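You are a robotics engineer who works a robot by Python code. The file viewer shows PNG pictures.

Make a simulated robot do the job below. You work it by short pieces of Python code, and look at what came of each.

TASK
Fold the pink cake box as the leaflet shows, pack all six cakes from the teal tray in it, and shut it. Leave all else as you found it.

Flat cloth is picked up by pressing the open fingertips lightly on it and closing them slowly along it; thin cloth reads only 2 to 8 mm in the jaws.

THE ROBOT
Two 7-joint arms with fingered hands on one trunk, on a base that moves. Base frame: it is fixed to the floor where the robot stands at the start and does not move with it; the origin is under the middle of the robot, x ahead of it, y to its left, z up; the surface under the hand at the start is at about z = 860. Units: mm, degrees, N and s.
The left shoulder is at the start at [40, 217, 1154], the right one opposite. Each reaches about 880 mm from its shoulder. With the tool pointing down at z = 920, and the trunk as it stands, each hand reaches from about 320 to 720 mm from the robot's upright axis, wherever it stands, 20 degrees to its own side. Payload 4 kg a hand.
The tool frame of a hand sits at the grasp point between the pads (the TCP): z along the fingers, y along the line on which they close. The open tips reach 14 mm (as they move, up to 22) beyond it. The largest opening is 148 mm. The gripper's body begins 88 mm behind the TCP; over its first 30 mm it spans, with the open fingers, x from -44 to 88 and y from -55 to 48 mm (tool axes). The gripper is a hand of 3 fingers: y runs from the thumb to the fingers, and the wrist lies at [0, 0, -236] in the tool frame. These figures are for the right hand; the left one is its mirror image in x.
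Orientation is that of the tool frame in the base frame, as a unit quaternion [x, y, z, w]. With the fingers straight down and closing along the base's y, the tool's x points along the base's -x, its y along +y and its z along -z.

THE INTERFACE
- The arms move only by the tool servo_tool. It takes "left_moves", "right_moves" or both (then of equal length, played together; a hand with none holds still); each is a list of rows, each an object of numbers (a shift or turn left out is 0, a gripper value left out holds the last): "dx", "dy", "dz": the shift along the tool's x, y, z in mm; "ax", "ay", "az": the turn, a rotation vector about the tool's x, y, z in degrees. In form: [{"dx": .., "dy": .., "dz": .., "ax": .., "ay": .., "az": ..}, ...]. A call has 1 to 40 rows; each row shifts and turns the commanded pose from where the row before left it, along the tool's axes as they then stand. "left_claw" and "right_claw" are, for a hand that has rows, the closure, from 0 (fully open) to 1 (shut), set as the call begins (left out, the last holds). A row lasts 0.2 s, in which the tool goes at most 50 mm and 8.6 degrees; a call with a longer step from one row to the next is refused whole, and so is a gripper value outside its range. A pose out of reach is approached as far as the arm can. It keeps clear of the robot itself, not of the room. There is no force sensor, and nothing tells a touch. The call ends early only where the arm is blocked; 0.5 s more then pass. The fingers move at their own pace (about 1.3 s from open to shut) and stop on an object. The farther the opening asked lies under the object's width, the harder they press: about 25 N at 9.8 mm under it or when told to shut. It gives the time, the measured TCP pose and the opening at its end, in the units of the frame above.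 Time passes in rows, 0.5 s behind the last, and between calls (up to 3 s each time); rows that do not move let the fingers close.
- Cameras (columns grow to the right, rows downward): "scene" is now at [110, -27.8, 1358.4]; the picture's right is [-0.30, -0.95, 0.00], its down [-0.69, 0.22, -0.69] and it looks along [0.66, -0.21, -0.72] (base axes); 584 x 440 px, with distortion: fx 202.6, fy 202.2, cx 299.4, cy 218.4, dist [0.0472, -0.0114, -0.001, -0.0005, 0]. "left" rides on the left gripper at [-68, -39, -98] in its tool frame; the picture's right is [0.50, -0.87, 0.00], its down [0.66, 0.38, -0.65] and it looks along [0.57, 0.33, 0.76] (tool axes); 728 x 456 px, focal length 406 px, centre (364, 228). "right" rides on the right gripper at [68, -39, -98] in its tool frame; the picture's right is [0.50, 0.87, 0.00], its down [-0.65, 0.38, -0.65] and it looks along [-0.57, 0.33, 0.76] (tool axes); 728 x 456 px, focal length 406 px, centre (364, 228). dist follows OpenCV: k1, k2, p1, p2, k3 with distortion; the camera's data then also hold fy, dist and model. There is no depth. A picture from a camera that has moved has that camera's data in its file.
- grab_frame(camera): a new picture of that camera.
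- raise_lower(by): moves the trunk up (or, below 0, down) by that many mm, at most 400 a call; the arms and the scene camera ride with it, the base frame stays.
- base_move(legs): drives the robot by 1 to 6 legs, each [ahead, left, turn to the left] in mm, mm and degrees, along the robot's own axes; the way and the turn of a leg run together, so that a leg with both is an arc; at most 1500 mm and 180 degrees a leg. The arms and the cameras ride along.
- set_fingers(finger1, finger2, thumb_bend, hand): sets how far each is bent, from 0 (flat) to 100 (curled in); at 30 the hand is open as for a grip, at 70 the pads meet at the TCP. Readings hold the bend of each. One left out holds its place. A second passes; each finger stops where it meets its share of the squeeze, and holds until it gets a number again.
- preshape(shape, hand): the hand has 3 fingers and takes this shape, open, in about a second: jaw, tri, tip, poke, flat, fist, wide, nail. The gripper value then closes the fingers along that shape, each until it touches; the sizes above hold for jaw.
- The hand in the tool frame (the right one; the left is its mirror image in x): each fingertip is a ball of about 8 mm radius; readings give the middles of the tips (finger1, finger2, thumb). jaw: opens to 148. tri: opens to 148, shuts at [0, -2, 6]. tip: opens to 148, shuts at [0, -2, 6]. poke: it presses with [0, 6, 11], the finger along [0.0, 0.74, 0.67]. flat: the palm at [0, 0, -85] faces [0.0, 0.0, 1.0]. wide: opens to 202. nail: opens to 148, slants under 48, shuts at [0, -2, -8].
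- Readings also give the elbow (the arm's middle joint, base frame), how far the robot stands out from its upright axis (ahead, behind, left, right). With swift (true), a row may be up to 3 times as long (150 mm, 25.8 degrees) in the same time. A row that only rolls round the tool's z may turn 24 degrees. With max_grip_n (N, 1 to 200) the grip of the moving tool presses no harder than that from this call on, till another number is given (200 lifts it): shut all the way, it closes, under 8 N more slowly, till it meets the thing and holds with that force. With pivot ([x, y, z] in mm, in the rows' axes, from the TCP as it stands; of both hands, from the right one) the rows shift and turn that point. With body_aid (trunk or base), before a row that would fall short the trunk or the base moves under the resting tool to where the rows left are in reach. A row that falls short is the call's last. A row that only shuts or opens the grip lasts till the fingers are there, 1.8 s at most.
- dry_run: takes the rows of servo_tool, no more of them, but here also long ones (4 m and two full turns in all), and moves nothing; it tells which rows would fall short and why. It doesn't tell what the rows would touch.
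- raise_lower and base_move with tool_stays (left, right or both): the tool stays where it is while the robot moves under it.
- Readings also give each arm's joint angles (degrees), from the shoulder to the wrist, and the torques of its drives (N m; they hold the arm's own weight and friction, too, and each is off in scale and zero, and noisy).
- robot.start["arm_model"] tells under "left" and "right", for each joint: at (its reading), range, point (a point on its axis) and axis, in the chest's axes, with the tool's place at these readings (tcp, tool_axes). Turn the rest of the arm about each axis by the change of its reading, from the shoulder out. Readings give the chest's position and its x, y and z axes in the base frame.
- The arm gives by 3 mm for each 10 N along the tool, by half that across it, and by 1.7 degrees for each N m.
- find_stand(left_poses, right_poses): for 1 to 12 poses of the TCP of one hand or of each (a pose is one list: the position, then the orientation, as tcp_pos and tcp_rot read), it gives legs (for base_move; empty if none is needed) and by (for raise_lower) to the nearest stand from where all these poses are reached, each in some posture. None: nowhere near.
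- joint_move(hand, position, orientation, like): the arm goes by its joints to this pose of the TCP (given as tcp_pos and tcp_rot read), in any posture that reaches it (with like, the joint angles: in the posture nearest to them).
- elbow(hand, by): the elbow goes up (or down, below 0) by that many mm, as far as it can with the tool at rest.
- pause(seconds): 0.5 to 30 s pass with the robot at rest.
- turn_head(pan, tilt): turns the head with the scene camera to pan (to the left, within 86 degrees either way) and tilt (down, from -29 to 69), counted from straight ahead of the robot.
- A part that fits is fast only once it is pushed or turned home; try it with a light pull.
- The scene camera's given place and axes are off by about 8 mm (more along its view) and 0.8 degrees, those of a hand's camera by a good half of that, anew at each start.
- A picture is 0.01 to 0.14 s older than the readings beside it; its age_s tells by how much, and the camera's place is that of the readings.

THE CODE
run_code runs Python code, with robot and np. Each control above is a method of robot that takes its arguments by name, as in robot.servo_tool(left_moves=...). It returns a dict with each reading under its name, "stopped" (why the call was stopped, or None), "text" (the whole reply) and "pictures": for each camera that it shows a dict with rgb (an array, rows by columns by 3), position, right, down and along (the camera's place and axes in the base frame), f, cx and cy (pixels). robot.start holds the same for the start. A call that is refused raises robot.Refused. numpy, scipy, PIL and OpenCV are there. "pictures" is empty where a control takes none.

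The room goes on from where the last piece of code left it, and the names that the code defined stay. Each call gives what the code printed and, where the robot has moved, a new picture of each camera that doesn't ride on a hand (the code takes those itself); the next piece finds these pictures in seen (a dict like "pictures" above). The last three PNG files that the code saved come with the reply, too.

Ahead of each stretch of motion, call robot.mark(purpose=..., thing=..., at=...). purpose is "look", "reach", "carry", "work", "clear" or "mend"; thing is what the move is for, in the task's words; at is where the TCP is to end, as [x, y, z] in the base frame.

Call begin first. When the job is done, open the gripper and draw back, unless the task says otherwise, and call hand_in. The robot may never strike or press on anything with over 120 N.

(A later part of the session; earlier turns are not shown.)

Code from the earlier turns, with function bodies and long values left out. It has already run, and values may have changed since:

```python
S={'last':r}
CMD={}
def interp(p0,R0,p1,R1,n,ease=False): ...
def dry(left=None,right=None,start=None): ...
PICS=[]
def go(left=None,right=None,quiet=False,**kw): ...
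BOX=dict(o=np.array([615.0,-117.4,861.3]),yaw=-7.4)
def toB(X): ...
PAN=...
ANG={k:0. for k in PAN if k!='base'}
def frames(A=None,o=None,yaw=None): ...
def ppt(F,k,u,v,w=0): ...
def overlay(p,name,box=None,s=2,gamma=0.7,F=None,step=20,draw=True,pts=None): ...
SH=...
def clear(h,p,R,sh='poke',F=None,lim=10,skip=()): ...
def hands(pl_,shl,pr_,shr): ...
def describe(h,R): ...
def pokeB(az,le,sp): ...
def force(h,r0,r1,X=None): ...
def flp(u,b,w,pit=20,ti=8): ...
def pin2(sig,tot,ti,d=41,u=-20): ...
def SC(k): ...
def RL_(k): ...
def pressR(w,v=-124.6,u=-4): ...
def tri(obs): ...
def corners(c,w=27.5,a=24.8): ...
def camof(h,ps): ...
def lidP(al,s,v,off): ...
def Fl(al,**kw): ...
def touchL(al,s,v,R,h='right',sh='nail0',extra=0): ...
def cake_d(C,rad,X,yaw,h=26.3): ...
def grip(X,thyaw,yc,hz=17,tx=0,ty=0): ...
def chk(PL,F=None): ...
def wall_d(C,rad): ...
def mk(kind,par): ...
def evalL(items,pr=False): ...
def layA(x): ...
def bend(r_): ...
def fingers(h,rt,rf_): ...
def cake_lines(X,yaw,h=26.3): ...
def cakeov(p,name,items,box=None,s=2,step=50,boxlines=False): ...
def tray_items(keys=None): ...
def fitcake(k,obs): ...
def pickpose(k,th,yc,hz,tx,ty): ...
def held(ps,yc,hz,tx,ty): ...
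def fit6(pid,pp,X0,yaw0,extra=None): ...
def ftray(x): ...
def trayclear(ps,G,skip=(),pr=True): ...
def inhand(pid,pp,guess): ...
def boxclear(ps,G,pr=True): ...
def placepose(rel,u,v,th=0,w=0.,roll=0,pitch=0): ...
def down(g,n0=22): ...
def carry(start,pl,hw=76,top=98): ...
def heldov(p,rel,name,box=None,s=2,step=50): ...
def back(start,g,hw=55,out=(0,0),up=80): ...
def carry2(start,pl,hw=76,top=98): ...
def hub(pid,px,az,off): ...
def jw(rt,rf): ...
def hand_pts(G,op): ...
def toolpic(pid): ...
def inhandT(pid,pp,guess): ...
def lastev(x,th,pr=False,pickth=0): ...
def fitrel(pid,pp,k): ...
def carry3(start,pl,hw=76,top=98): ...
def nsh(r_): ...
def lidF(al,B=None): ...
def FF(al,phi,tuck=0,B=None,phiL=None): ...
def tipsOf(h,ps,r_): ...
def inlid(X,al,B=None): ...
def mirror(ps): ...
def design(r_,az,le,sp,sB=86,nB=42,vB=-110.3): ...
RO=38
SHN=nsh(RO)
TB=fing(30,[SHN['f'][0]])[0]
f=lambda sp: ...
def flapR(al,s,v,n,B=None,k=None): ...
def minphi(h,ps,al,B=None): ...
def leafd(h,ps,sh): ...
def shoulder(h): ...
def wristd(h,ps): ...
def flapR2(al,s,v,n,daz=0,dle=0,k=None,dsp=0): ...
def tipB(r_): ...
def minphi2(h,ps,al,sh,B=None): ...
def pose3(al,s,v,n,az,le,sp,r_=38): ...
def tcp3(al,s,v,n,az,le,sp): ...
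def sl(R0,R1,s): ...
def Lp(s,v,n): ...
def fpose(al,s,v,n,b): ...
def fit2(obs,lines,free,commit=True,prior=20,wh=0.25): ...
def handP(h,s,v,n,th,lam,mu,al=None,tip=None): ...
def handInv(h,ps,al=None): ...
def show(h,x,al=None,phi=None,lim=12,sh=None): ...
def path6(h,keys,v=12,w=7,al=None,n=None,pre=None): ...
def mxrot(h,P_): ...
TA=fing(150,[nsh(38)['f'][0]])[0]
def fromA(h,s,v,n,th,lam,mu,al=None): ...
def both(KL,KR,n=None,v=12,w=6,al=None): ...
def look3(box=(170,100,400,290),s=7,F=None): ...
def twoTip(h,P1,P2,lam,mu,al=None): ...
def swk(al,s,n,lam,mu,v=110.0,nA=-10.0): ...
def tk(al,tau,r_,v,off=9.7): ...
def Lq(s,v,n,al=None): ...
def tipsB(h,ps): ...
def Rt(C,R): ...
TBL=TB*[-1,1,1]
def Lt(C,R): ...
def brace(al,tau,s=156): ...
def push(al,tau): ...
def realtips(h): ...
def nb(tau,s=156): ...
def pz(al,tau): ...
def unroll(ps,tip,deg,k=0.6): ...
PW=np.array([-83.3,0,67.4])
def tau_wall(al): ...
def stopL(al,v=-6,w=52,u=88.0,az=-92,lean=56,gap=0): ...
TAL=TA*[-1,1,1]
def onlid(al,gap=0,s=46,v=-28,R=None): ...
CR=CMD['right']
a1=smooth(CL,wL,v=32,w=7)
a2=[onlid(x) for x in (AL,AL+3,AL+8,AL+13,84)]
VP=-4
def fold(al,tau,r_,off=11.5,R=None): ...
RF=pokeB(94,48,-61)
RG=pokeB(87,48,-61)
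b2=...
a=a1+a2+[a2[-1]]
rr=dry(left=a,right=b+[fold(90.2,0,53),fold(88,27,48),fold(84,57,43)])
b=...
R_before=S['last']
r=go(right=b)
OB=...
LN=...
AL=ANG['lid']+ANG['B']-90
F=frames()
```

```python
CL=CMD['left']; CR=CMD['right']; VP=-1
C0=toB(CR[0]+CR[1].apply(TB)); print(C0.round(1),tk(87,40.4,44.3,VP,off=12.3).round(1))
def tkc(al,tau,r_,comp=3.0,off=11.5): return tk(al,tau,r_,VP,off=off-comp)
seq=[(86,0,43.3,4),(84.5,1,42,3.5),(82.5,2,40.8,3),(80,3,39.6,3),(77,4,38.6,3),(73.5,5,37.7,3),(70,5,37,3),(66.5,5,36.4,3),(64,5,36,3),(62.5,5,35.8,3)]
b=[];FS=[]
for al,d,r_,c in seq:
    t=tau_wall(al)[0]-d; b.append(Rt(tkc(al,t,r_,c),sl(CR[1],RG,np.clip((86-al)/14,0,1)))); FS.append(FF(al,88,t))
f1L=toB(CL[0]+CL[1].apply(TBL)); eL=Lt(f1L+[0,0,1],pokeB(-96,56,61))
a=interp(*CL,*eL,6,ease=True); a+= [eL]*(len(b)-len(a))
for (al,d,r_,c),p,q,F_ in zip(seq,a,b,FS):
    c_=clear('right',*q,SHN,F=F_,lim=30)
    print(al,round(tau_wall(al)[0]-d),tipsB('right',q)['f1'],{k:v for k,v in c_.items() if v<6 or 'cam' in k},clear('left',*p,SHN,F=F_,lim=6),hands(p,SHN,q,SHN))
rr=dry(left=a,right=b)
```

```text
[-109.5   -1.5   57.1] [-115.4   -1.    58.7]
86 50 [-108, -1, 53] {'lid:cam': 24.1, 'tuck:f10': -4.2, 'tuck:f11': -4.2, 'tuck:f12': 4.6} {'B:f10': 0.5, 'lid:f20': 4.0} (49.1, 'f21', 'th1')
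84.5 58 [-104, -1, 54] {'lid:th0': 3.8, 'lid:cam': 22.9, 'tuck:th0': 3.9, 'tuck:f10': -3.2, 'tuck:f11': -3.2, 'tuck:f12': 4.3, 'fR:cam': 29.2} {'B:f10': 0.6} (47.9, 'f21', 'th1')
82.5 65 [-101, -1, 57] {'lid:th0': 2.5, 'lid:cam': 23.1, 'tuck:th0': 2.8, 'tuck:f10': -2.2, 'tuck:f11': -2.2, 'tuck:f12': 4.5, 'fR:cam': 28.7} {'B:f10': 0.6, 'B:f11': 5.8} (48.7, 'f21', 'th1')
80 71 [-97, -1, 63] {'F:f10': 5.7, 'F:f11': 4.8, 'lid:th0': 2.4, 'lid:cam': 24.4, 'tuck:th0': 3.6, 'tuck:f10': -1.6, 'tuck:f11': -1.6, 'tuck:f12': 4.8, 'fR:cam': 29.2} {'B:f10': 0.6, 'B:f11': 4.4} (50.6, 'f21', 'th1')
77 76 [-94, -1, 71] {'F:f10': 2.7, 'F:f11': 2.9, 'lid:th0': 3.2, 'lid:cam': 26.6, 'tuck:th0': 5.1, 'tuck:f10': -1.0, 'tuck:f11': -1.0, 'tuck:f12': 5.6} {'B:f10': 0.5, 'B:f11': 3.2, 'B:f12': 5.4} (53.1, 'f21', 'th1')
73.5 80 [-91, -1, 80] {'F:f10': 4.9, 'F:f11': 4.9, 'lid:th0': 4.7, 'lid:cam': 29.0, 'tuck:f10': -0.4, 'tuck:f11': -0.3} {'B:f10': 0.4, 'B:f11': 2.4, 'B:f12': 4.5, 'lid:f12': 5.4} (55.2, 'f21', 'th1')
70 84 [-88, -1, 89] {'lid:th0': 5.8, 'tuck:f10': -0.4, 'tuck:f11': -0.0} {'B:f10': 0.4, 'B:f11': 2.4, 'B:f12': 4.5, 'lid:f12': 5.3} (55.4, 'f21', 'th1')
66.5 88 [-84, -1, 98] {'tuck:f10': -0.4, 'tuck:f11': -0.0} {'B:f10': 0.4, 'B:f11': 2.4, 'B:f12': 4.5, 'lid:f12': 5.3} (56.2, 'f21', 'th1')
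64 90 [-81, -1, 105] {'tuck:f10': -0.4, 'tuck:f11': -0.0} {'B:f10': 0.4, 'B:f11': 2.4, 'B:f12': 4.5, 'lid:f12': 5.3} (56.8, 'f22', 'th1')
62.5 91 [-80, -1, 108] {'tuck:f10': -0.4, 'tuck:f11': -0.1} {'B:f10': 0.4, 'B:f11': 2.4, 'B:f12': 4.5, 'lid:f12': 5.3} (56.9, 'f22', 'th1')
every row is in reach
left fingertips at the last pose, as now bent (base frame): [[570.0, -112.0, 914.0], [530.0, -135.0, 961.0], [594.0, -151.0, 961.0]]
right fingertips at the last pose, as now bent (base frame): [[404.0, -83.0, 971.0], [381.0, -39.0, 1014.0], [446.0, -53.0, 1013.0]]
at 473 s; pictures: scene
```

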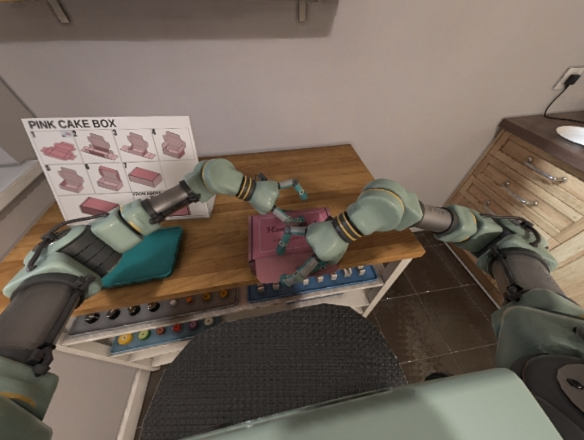

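```python
for x,y in zip(a,b):
    print(describe('left',x[1]), tipsB('left',x), '|', describe('right',y[1]), toB(y[0]+y[1].apply(TB)).round(1))
print(BOX,ANG,AL,VP,PW,TB,TA,TBL,TAL,RO)
look3(box=(210,170,400,300),s=9,F=FF(87,88,40))
```

```text
(-93, 56, 38) {'th': [94, -45, 105], 'f1': [86, -8, 51], 'f2': [33, -28, 85]} | (93, 48, -61) [-108.1   -1.    52.6]
(-94, 56, 43) {'th': [98, -45, 104], 'f1': [86, -8, 51], 'f2': [36, -30, 88]} | (93, 48, -61) [-104.2   -1.    53.9]
(-94, 56, 48) {'th': [104, -44, 103], 'f1': [86, -8, 51], 'f2': [40, -32, 92]} | (92, 48, -61) [-100.5   -1.    57.5]
(-95, 56, 53) {'th': [109, -44, 102], 'f1': [86, -8, 52], 'f2': [45, -34, 95]} | (90, 48, -61) [-97.   -1.   63.2]
(-96, 56, 58) {'th': [114, -43, 100], 'f1': [86, -8, 52], 'f2': [48, -36, 98]} | (89, 48, -61) [-94.   -1.   70.8]
(-96, 56, 61) {'th': [117, -43, 99], 'f1': [86, -8, 53], 'f2': [51, -37, 100]} | (87, 48, -61) [-91.   -1.   80.1]
(-96, 56, 61) {'th': [117, -43, 99], 'f1': [86, -8, 53], 'f2': [51, -37, 100]} | (86, 48, -61) [-87.6  -1.   89.2]
(-96, 56, 61) {'th': [117, -43, 99], 'f1': [86, -8, 53], 'f2': [51, -37, 100]} | (86, 48, -61) [-84.1  -1.   98.2]
(-96, 56, 61) {'th': [117, -43, 99], 'f1': [86, -8, 53], 'f2': [51, -37, 100]} | (86, 48, -61) [-81.4  -1.  104.6]
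(-96, 56, 61) {'th': [117, -43, 99], 'f1': [86, -8, 53], 'f2': [51, -37, 100]} | (86, 48, -61) [-79.7  -1.  108.4]
{'o': array([484.41162587, -92.89222591, 861.8       ]), 'yaw': np.float64(-8.226481486978928)} {'F': np.float64(84.91250185131905), 'eFL': 90, 'eFR': 90, 'B': np.float64(90.00878620138323), 'eBL': 90, 'eBR': 90, 'lid': np.float64(86.97562064200848), 'tuck': np.float64(40.38092130663853), 'fL': 88, 'fR': 88, 'oL': 89, 'sL': 88, 'iL': 92, 'oR': 89, 'sR': 88, 'iR': 92, 'pitch': 0, 'roll': 0} 86.9844068433917 -1 [-83.3   0.   67.4] [32.90896534 19.         -0.46119403] [-32.90896534  19.          -0.46119403] [-32.90896534  19.          -0.46119403] [32.90896534 19.         -0.46119403] 38
pic scene 382
pic left 383
pic right 384
at 473 s; pictures: a.png, b.png, c.png
```

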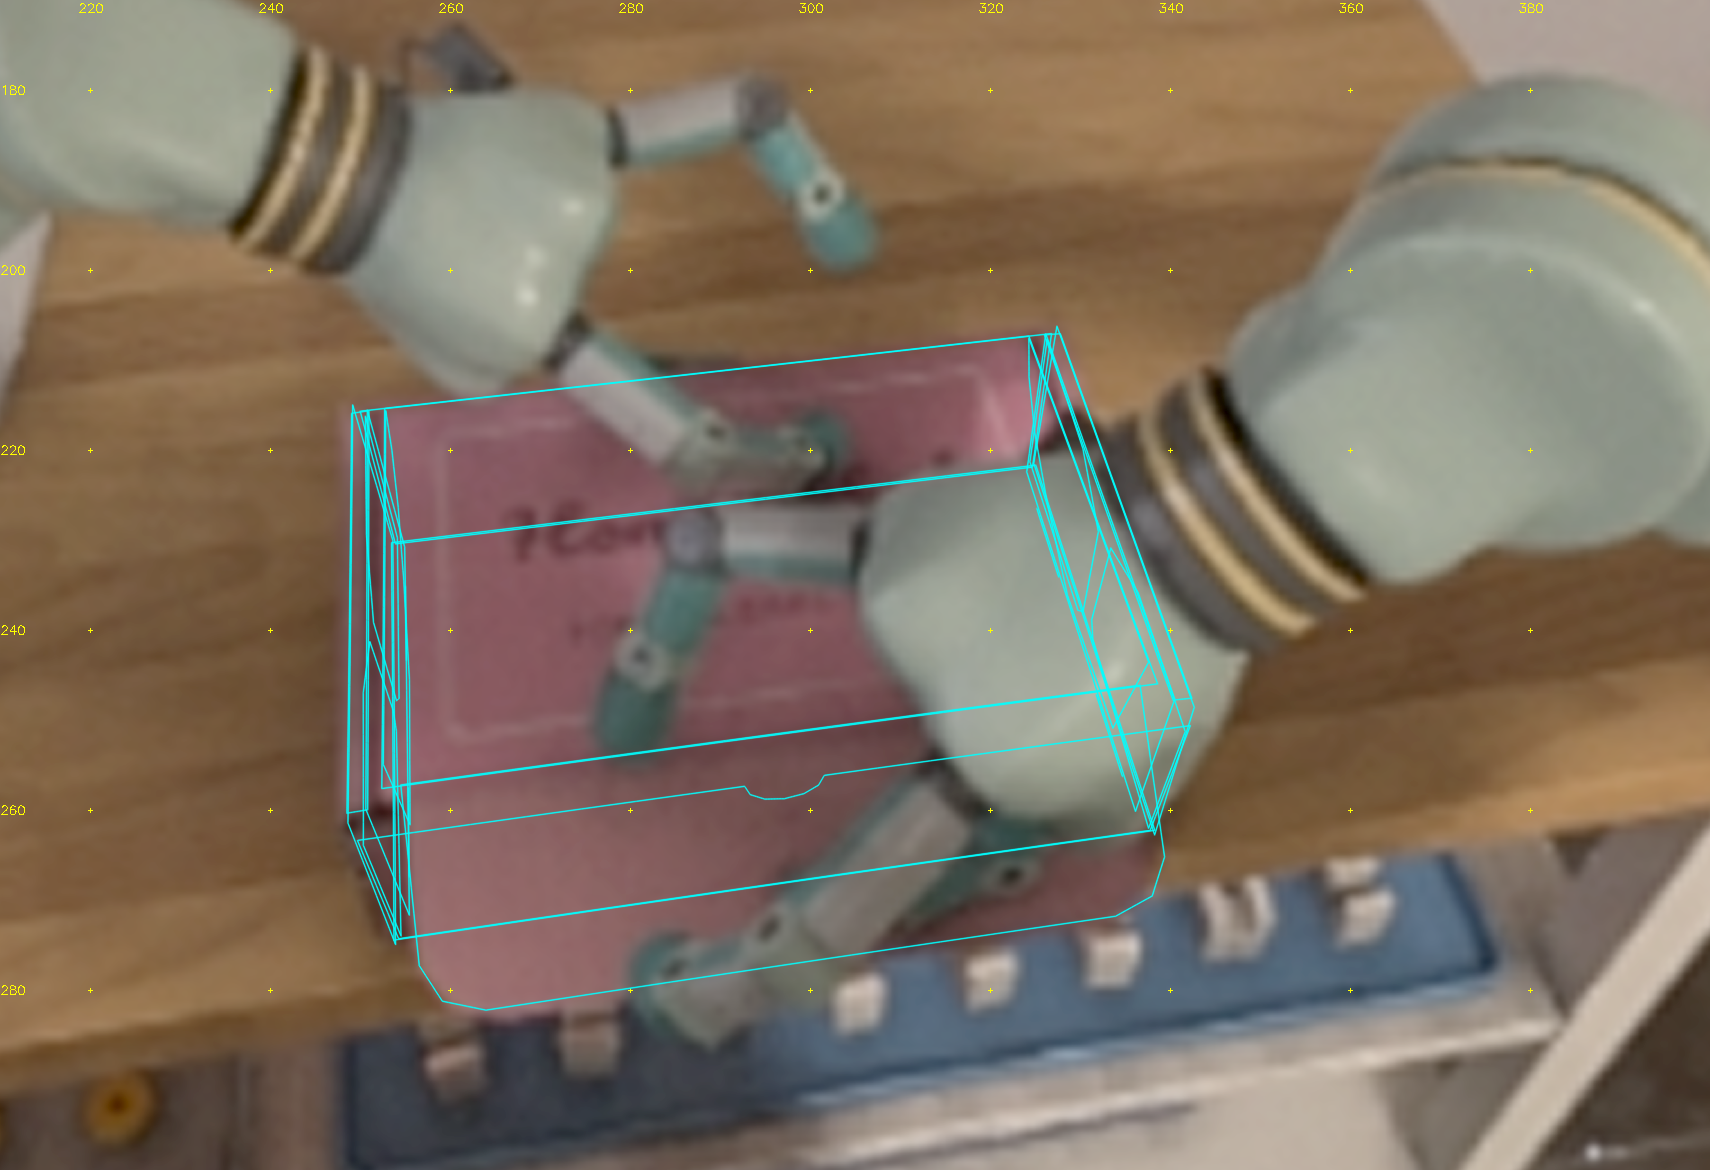

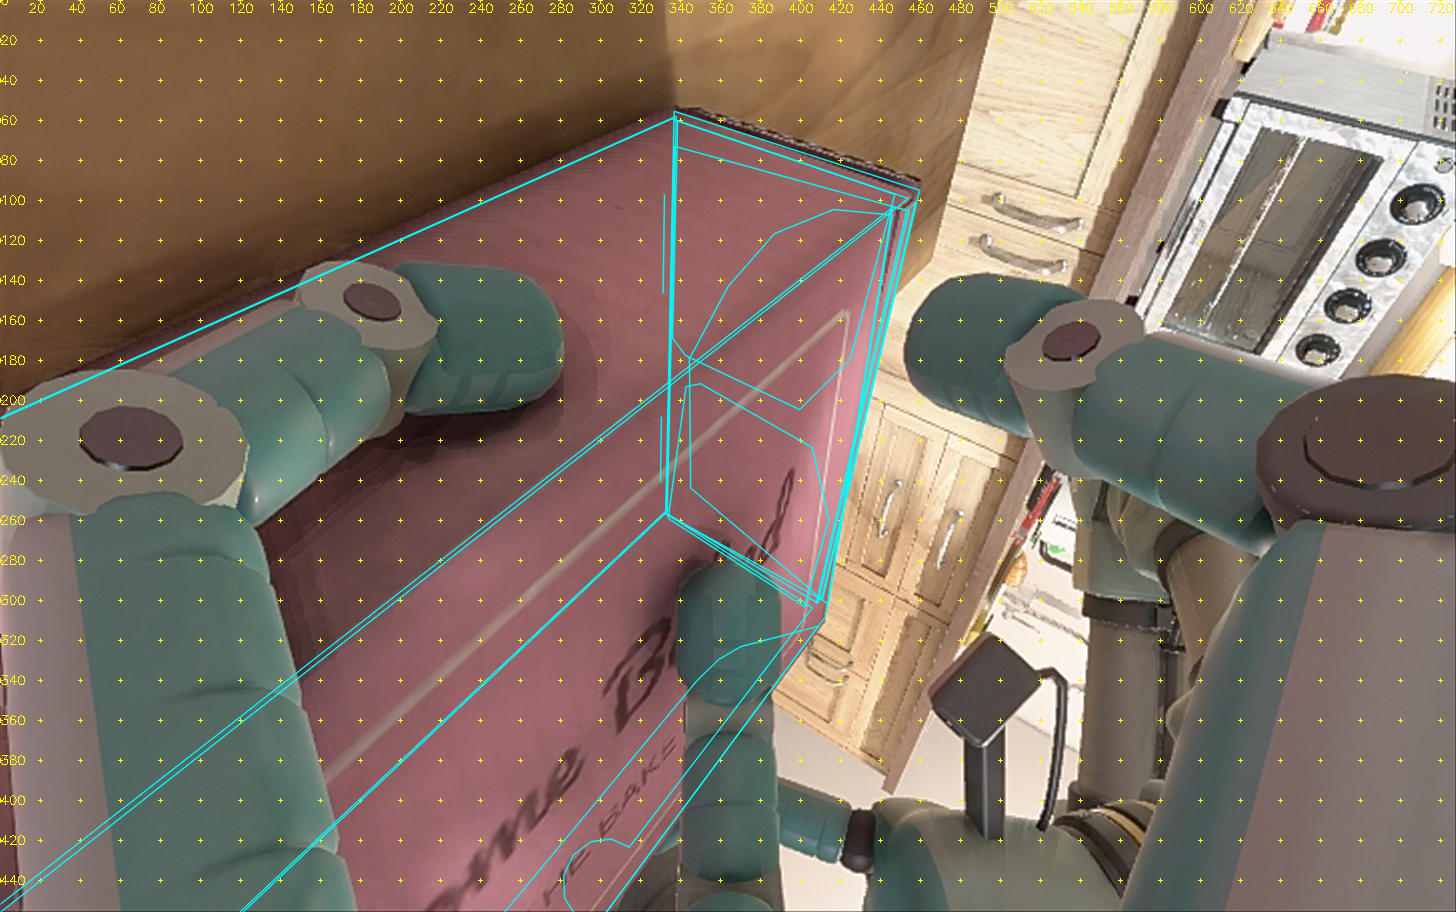

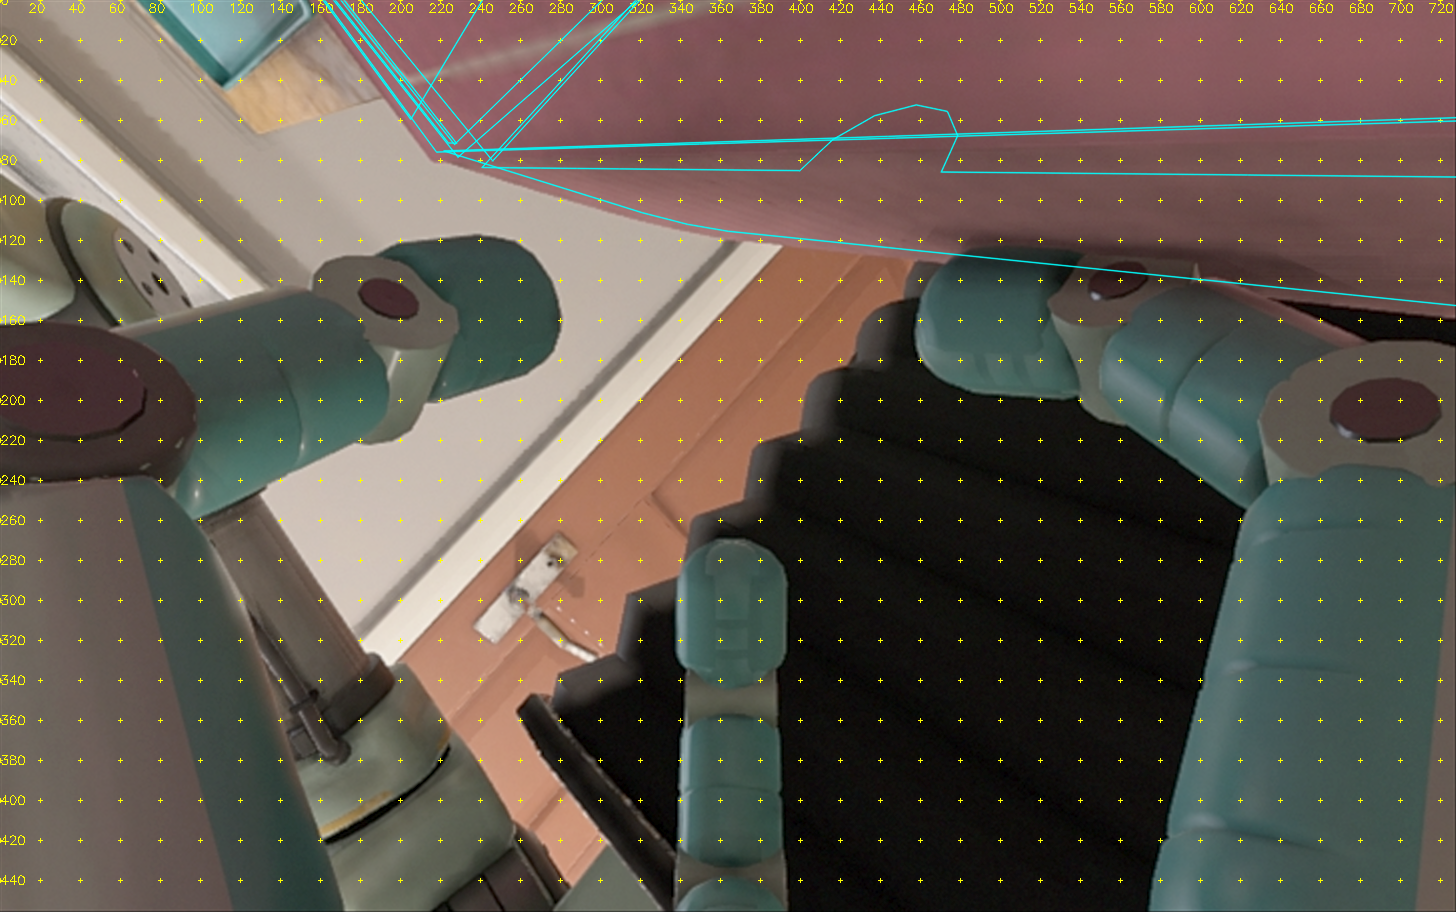

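```python
r0=S['last']
robot.mark(purpose='work',thing='tuck flap of the lid',at=[float(x) for x in b[-1][0]])
r=go(left=a,right=b)
force('right',r0,r,X=realtips('right')[0])
print([toB(x).round(1) for x in realtips('right')],[toB(x).round(1) for x in realtips('left')])
look3(box=(210,150,400,300),s=8,F=FF(62.5,88,91))
```

```text
left [ 564.9 -134.1  944.1] err [ 1.   0.3 -1.5] [0.1 0.1 0. ] w 59.9 bend [55.0, 55.0, 45.0] q [71, 20, -72, 81, -88, 67, -7]
right [412.3 -56.8 999.3] err [1.  0.6 1.2] [ 0.1  0.  -0. ] w 59.9 bend [56.0, 55.0, 46.0] q [64, 45, -55, 135, -113, 78, 37]
right pushes with (box frame) [-6.2  0.4  6.1] res [ 0.76 -0.01 -0.25 -1.26  0.22 -0.03 -0.04]
[array([-78.8,  -0.2, 111.6]), array([-108.1,   40.1,  152.9]), array([-43.6,  34.2, 152.1])] [array([87.4, -7.2, 51.6]), array([ 52.3, -35.6,  98.9]), array([117.4, -41.8,  97.9])]
pic scene 385
pic left 386
pic right 387
at 476 s; pictures: scene, a.png, b.png, c.png
```

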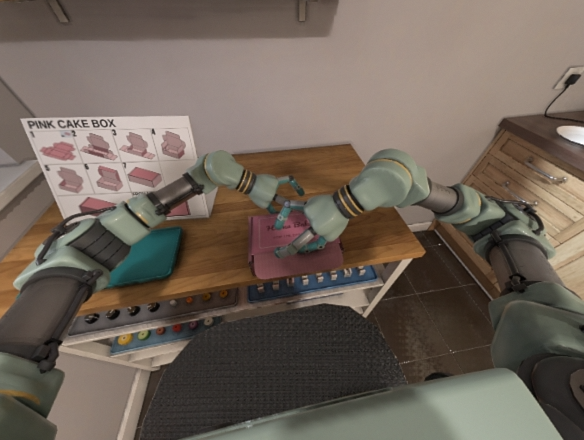

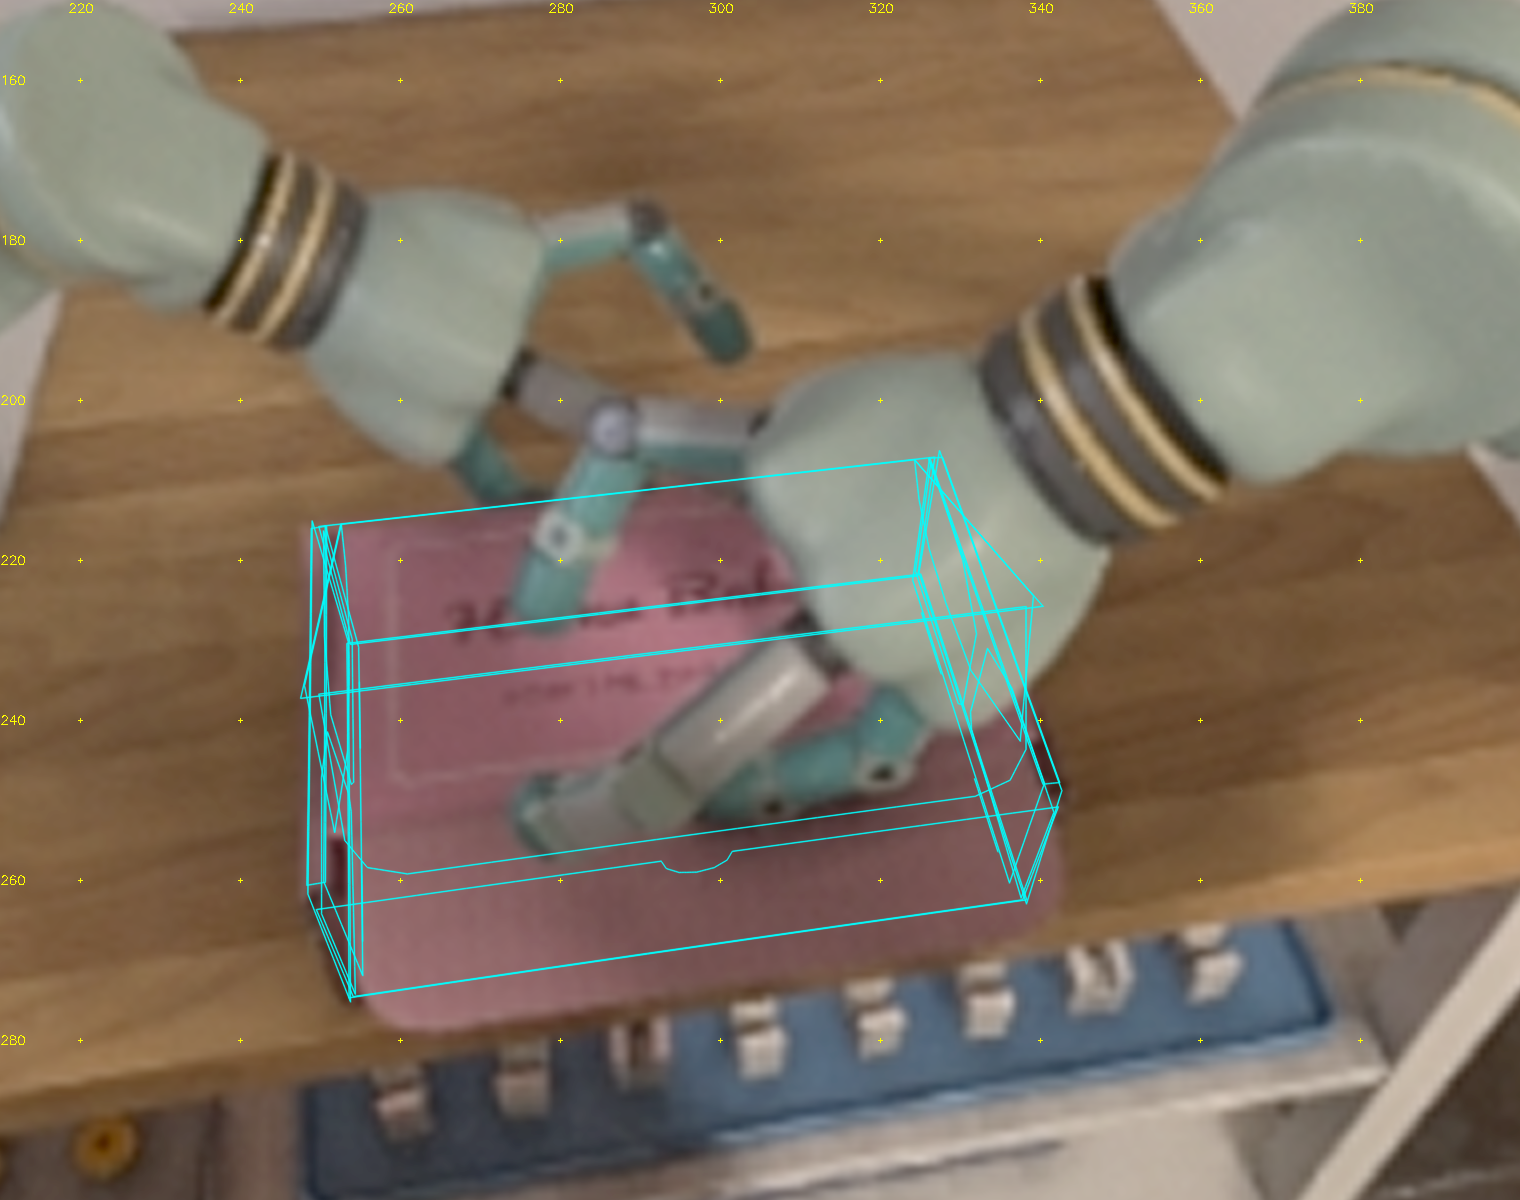

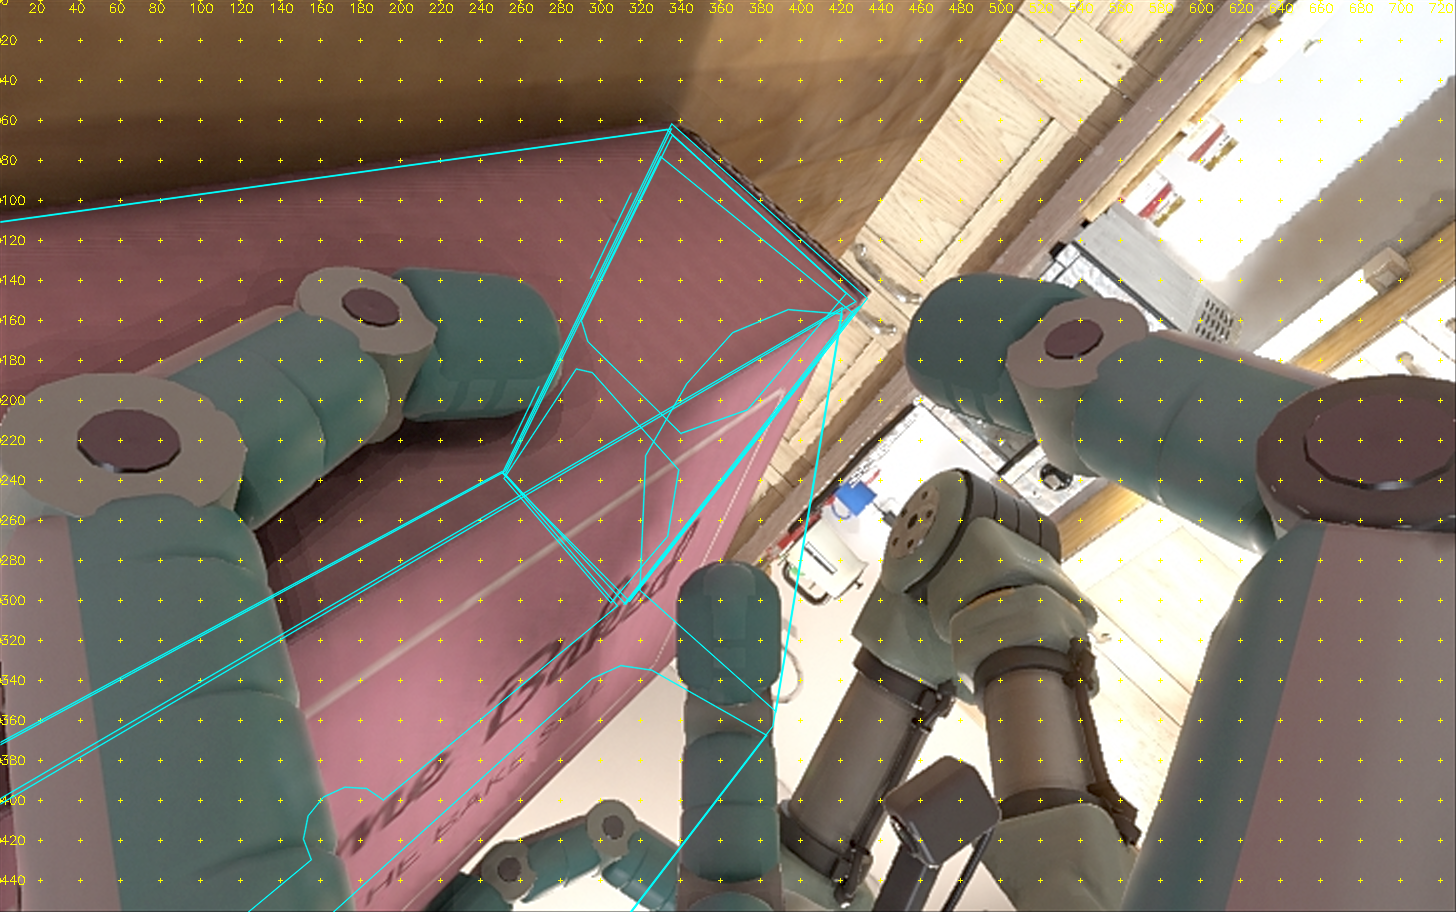

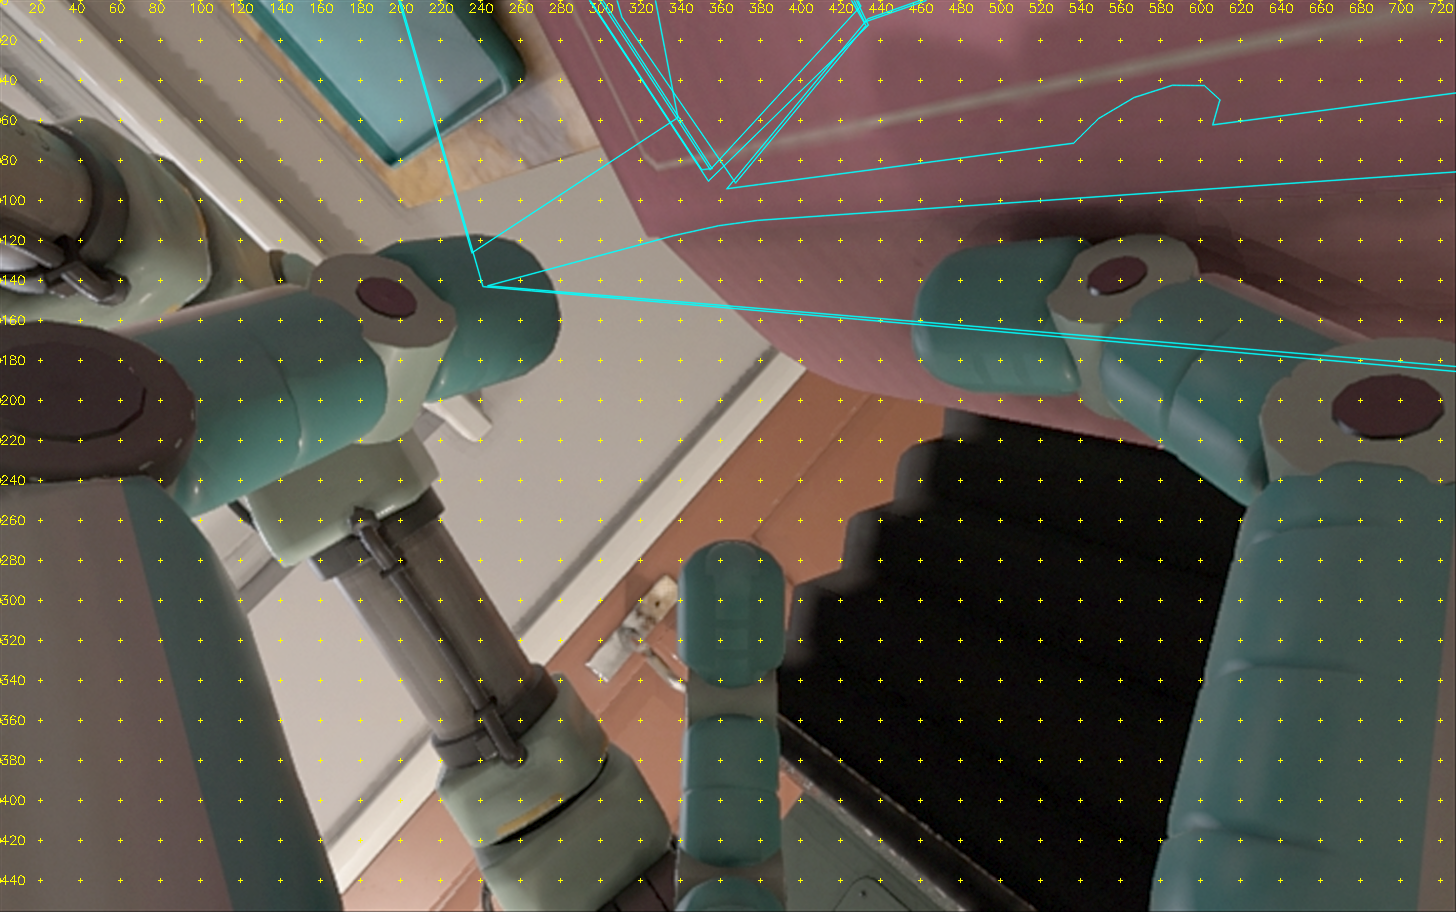

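```python
print({k:(v[0],v[3]) for k,v in PAN.items() if k in ('lid','tuck','fL','fR','F')})
look3(box=(210,170,400,300),s=9,F=FF(79,88,38))
```

```text
{'F': ('base', [(-76, 114.7), (-144, 114.7), (np.float64(-144.0), np.float64(11.0)), (np.float64(-138.5), np.float64(9.526279441628827)), (np.float64(-134.47372055837118), np.float64(5.500000000000001)), (np.float64(-133.0), np.float64(6.735557395310443e-16)), (np.float64(-134.47372055837118), np.float64(-5.499999999999997)), (np.float64(-138.5), np.float64(-9.526279441628823)), (np.float64(-144.0), np.float64(-11.0)), (-144, -114.7), (-76, -114.7)]), 'lid': ('B', [(144.5, 107), (292.5, 107), (292.5, -107), (144.5, -107)]), 'tuck': ('lid', [(292.5, 102), (340, 102), (350, 97), (354, 86), (354, -86), (350, -97), (340, -102), (292.5, -102)]), 'fL': ('lid', [(146, 107), (149, 122), (160, 138), (180, 152), (210, 166), (265, 166), (285, 107)]), 'fR': ('lid', [(146, -107), (149, -122), (160, -138), (180, -152), (210, -166), (265, -166), (285, -107)])}
pic scene 388
pic left 389
pic right 390
at 476 s; pictures: a.png, b.png, c.png
```

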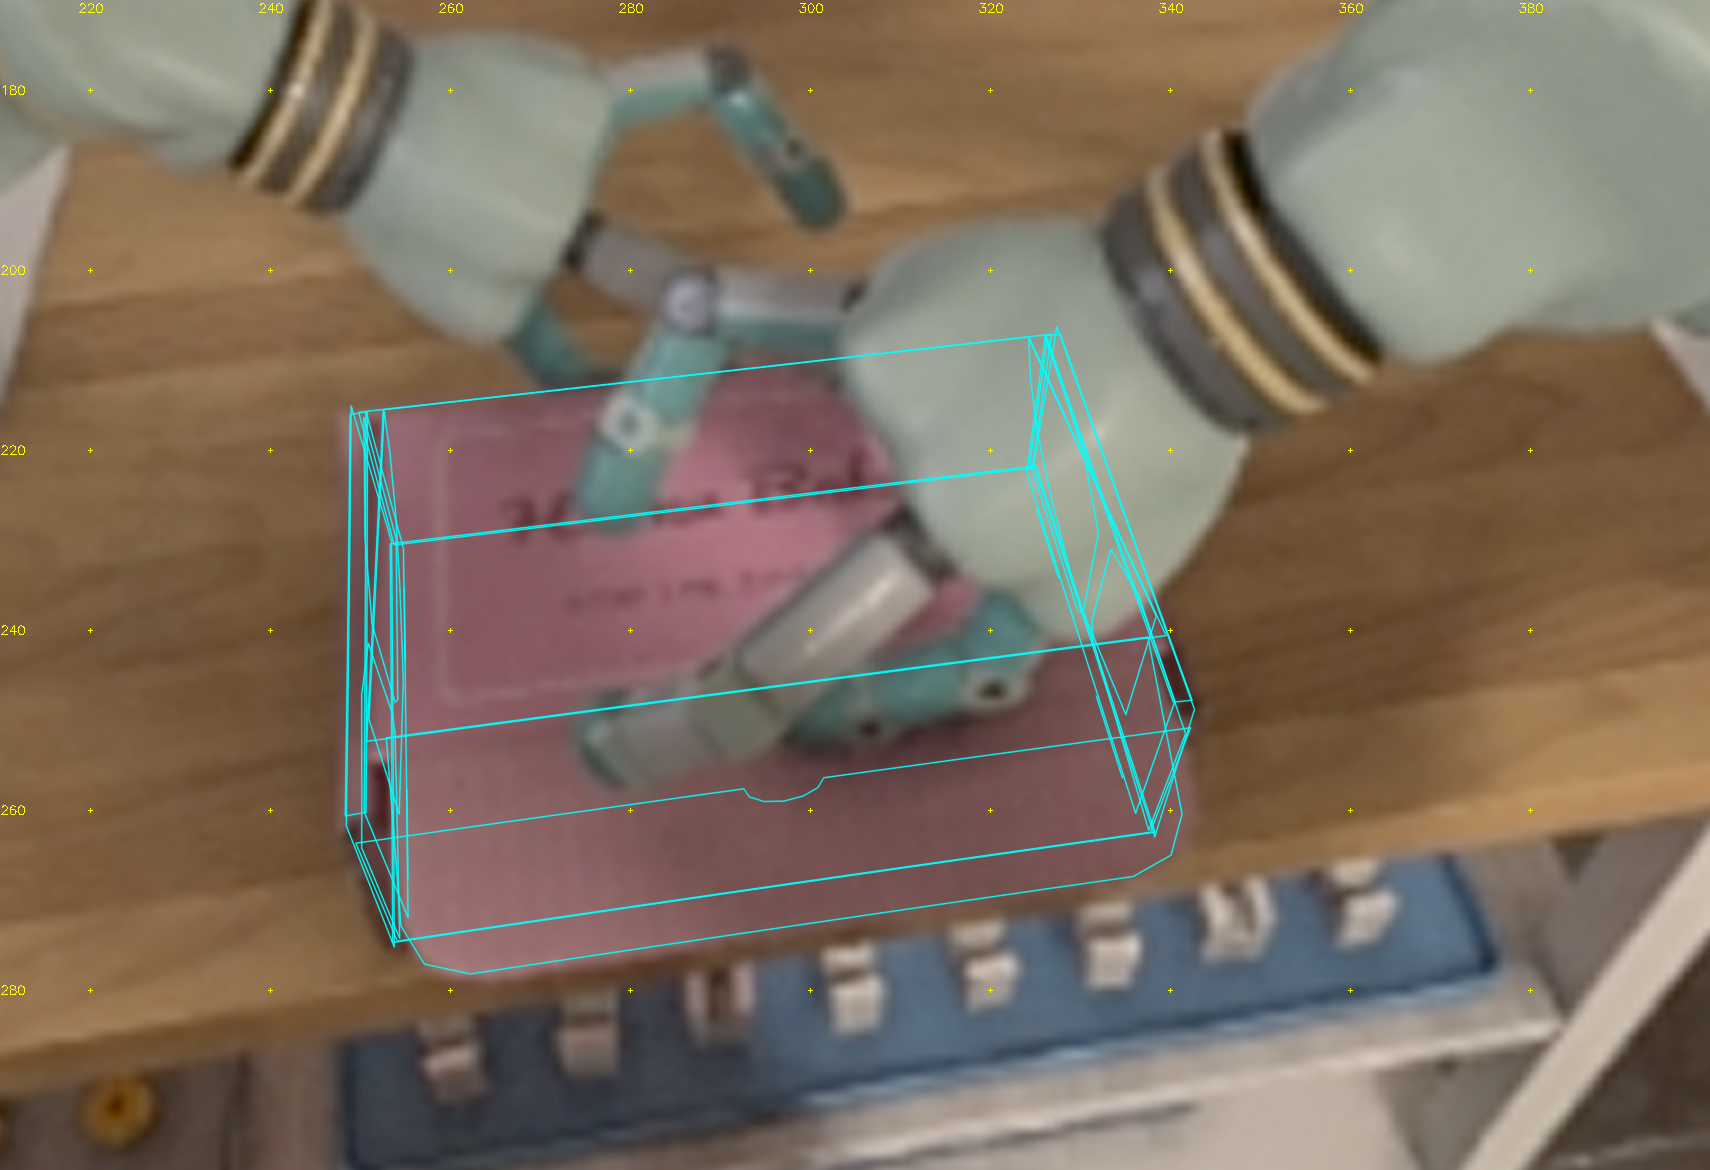

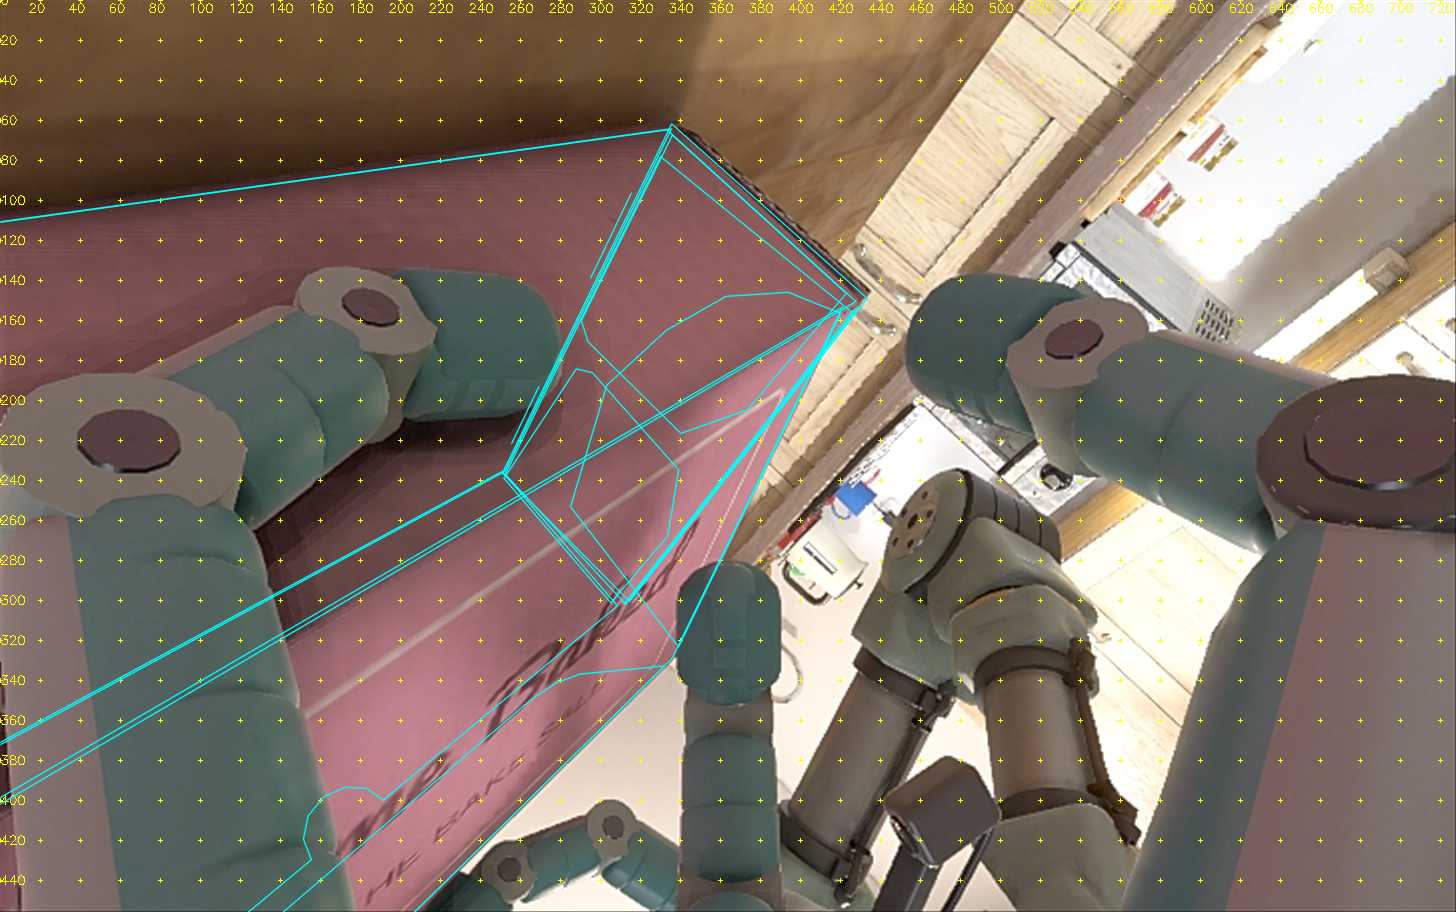

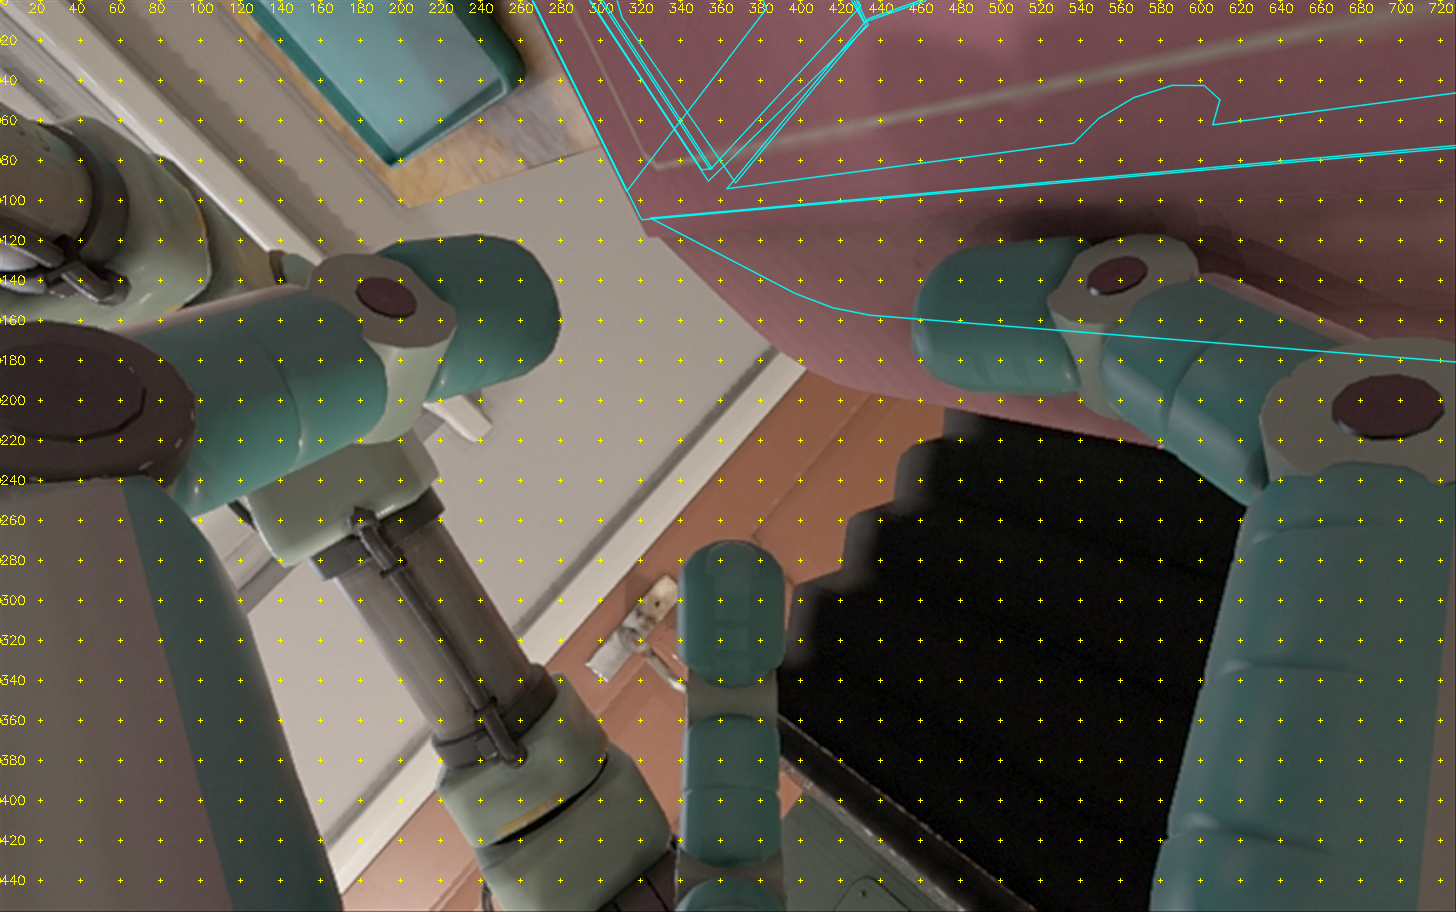

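```python
print(SH.keys())
for r_ in (38,50,65,80): print(r_,nsh(r_))
print([ (j['range']) for j in robot.start['arm_model']['right']['joints']] if 'joints' in robot.start['arm_model']['right'] else robot.start['arm_model']['right'])
overlay(PICS[390],'c.png',(250,0,728,260),3,F=FF(78.7,88,32),step=20)
overlay(PICS[388],'a.png',(230,195,360,295),12,F=FF(78.7,88,32),step=10)
```

```text
dict_keys(['poke', 'nail46', 'nailL', 'nail32', 'nail0', 'nowL'])
38 {'th': [(38, np.float64(-0.46119402985074487)), (np.float64(55.01443386515697), np.float64(-15.53854609306409)), (np.float64(62.3742039800995), np.float64(-47.0)), (42, -92)], 'f': [(38, np.float64(-0.46119402985074487)), (np.float64(55.01443386515697), np.float64(-15.53854609306409)), (np.float64(62.3742039800995), np.float64(-47.0)), (42, -92)]}
50 {'th': [(50, np.float64(5.792307692307692)), (np.float64(59.74052036199095), np.float64(-15.705212669683258)), (np.float64(64.83631868131869), np.float64(-49.85714285714286)), (42, -92)], 'f': [(50, np.float64(5.792307692307692)), (np.float64(59.74052036199095), np.float64(-15.705212669683258)), (np.float64(64.83631868131869), np.float64(-49.85714285714286)), (42, -92)]}
65 {'th': [(65, np.float64(6.3)), (np.float64(67.365), np.float64(-16.916)), (np.float64(66.63772727272726), np.float64(-51.38636363636363)), (42, -92)], 'f': [(65, np.float64(6.3)), (np.float64(67.365), np.float64(-16.916)), (np.float64(66.63772727272726), np.float64(-51.38636363636363)), (42, -92)]}
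80 {'th': [(80, np.float64(6.3)), (np.float64(74.865), np.float64(-16.916)), (np.float64(65.95590909090909), np.float64(-51.04545454545455)), (42, -92)], 'f': [(80, np.float64(6.3)), (np.float64(74.865), np.float64(-16.916)), (np.float64(65.95590909090909), np.float64(-51.04545454545455)), (42, -92)]}
{'at': [94.83, 56.29, -77.28, 128.4, -122.28, 126.48, 118.87], 'range': [[-66.0, 170.0], [-23.0, 147.0], [-147.0, 147.0], [2.0, 144.0], [-164.0, 164.0], [-164.0, 164.0], [-172.0, 172.0]], 'point': [[34.8, -145.4, 1.1], [34.8, -215.5, 1.2], [95.4, -306.7, 6.7], [260.4, -503.0, 28.2], [312.6, -428.9, 52.3], [364.5, -251.1, 89.5], [364.9, -251.1, 34.5]], 'axis': [[0.0, -1.0, 0.0009], [0.0887, -0.0009, -0.9961], [0.5528, -0.8318, 0.05], [-0.2689, -0.1213, 0.9555], [0.2748, 0.9411, 0.1968], [-0.414, 0.7578, -0.5043], [0.008, -0.0011, -1.0]], 'slides': [False, False, False, False, False, False, False], 'tcp': [366.4, -251.3, -146.2], 'tool_axes': [[-1.0, 0.0, -0.008], [0.0, 1.0, -0.0011], [0.008, -0.0011, -1.0]]}
at 476 s; pictures: c.png, a.png
```

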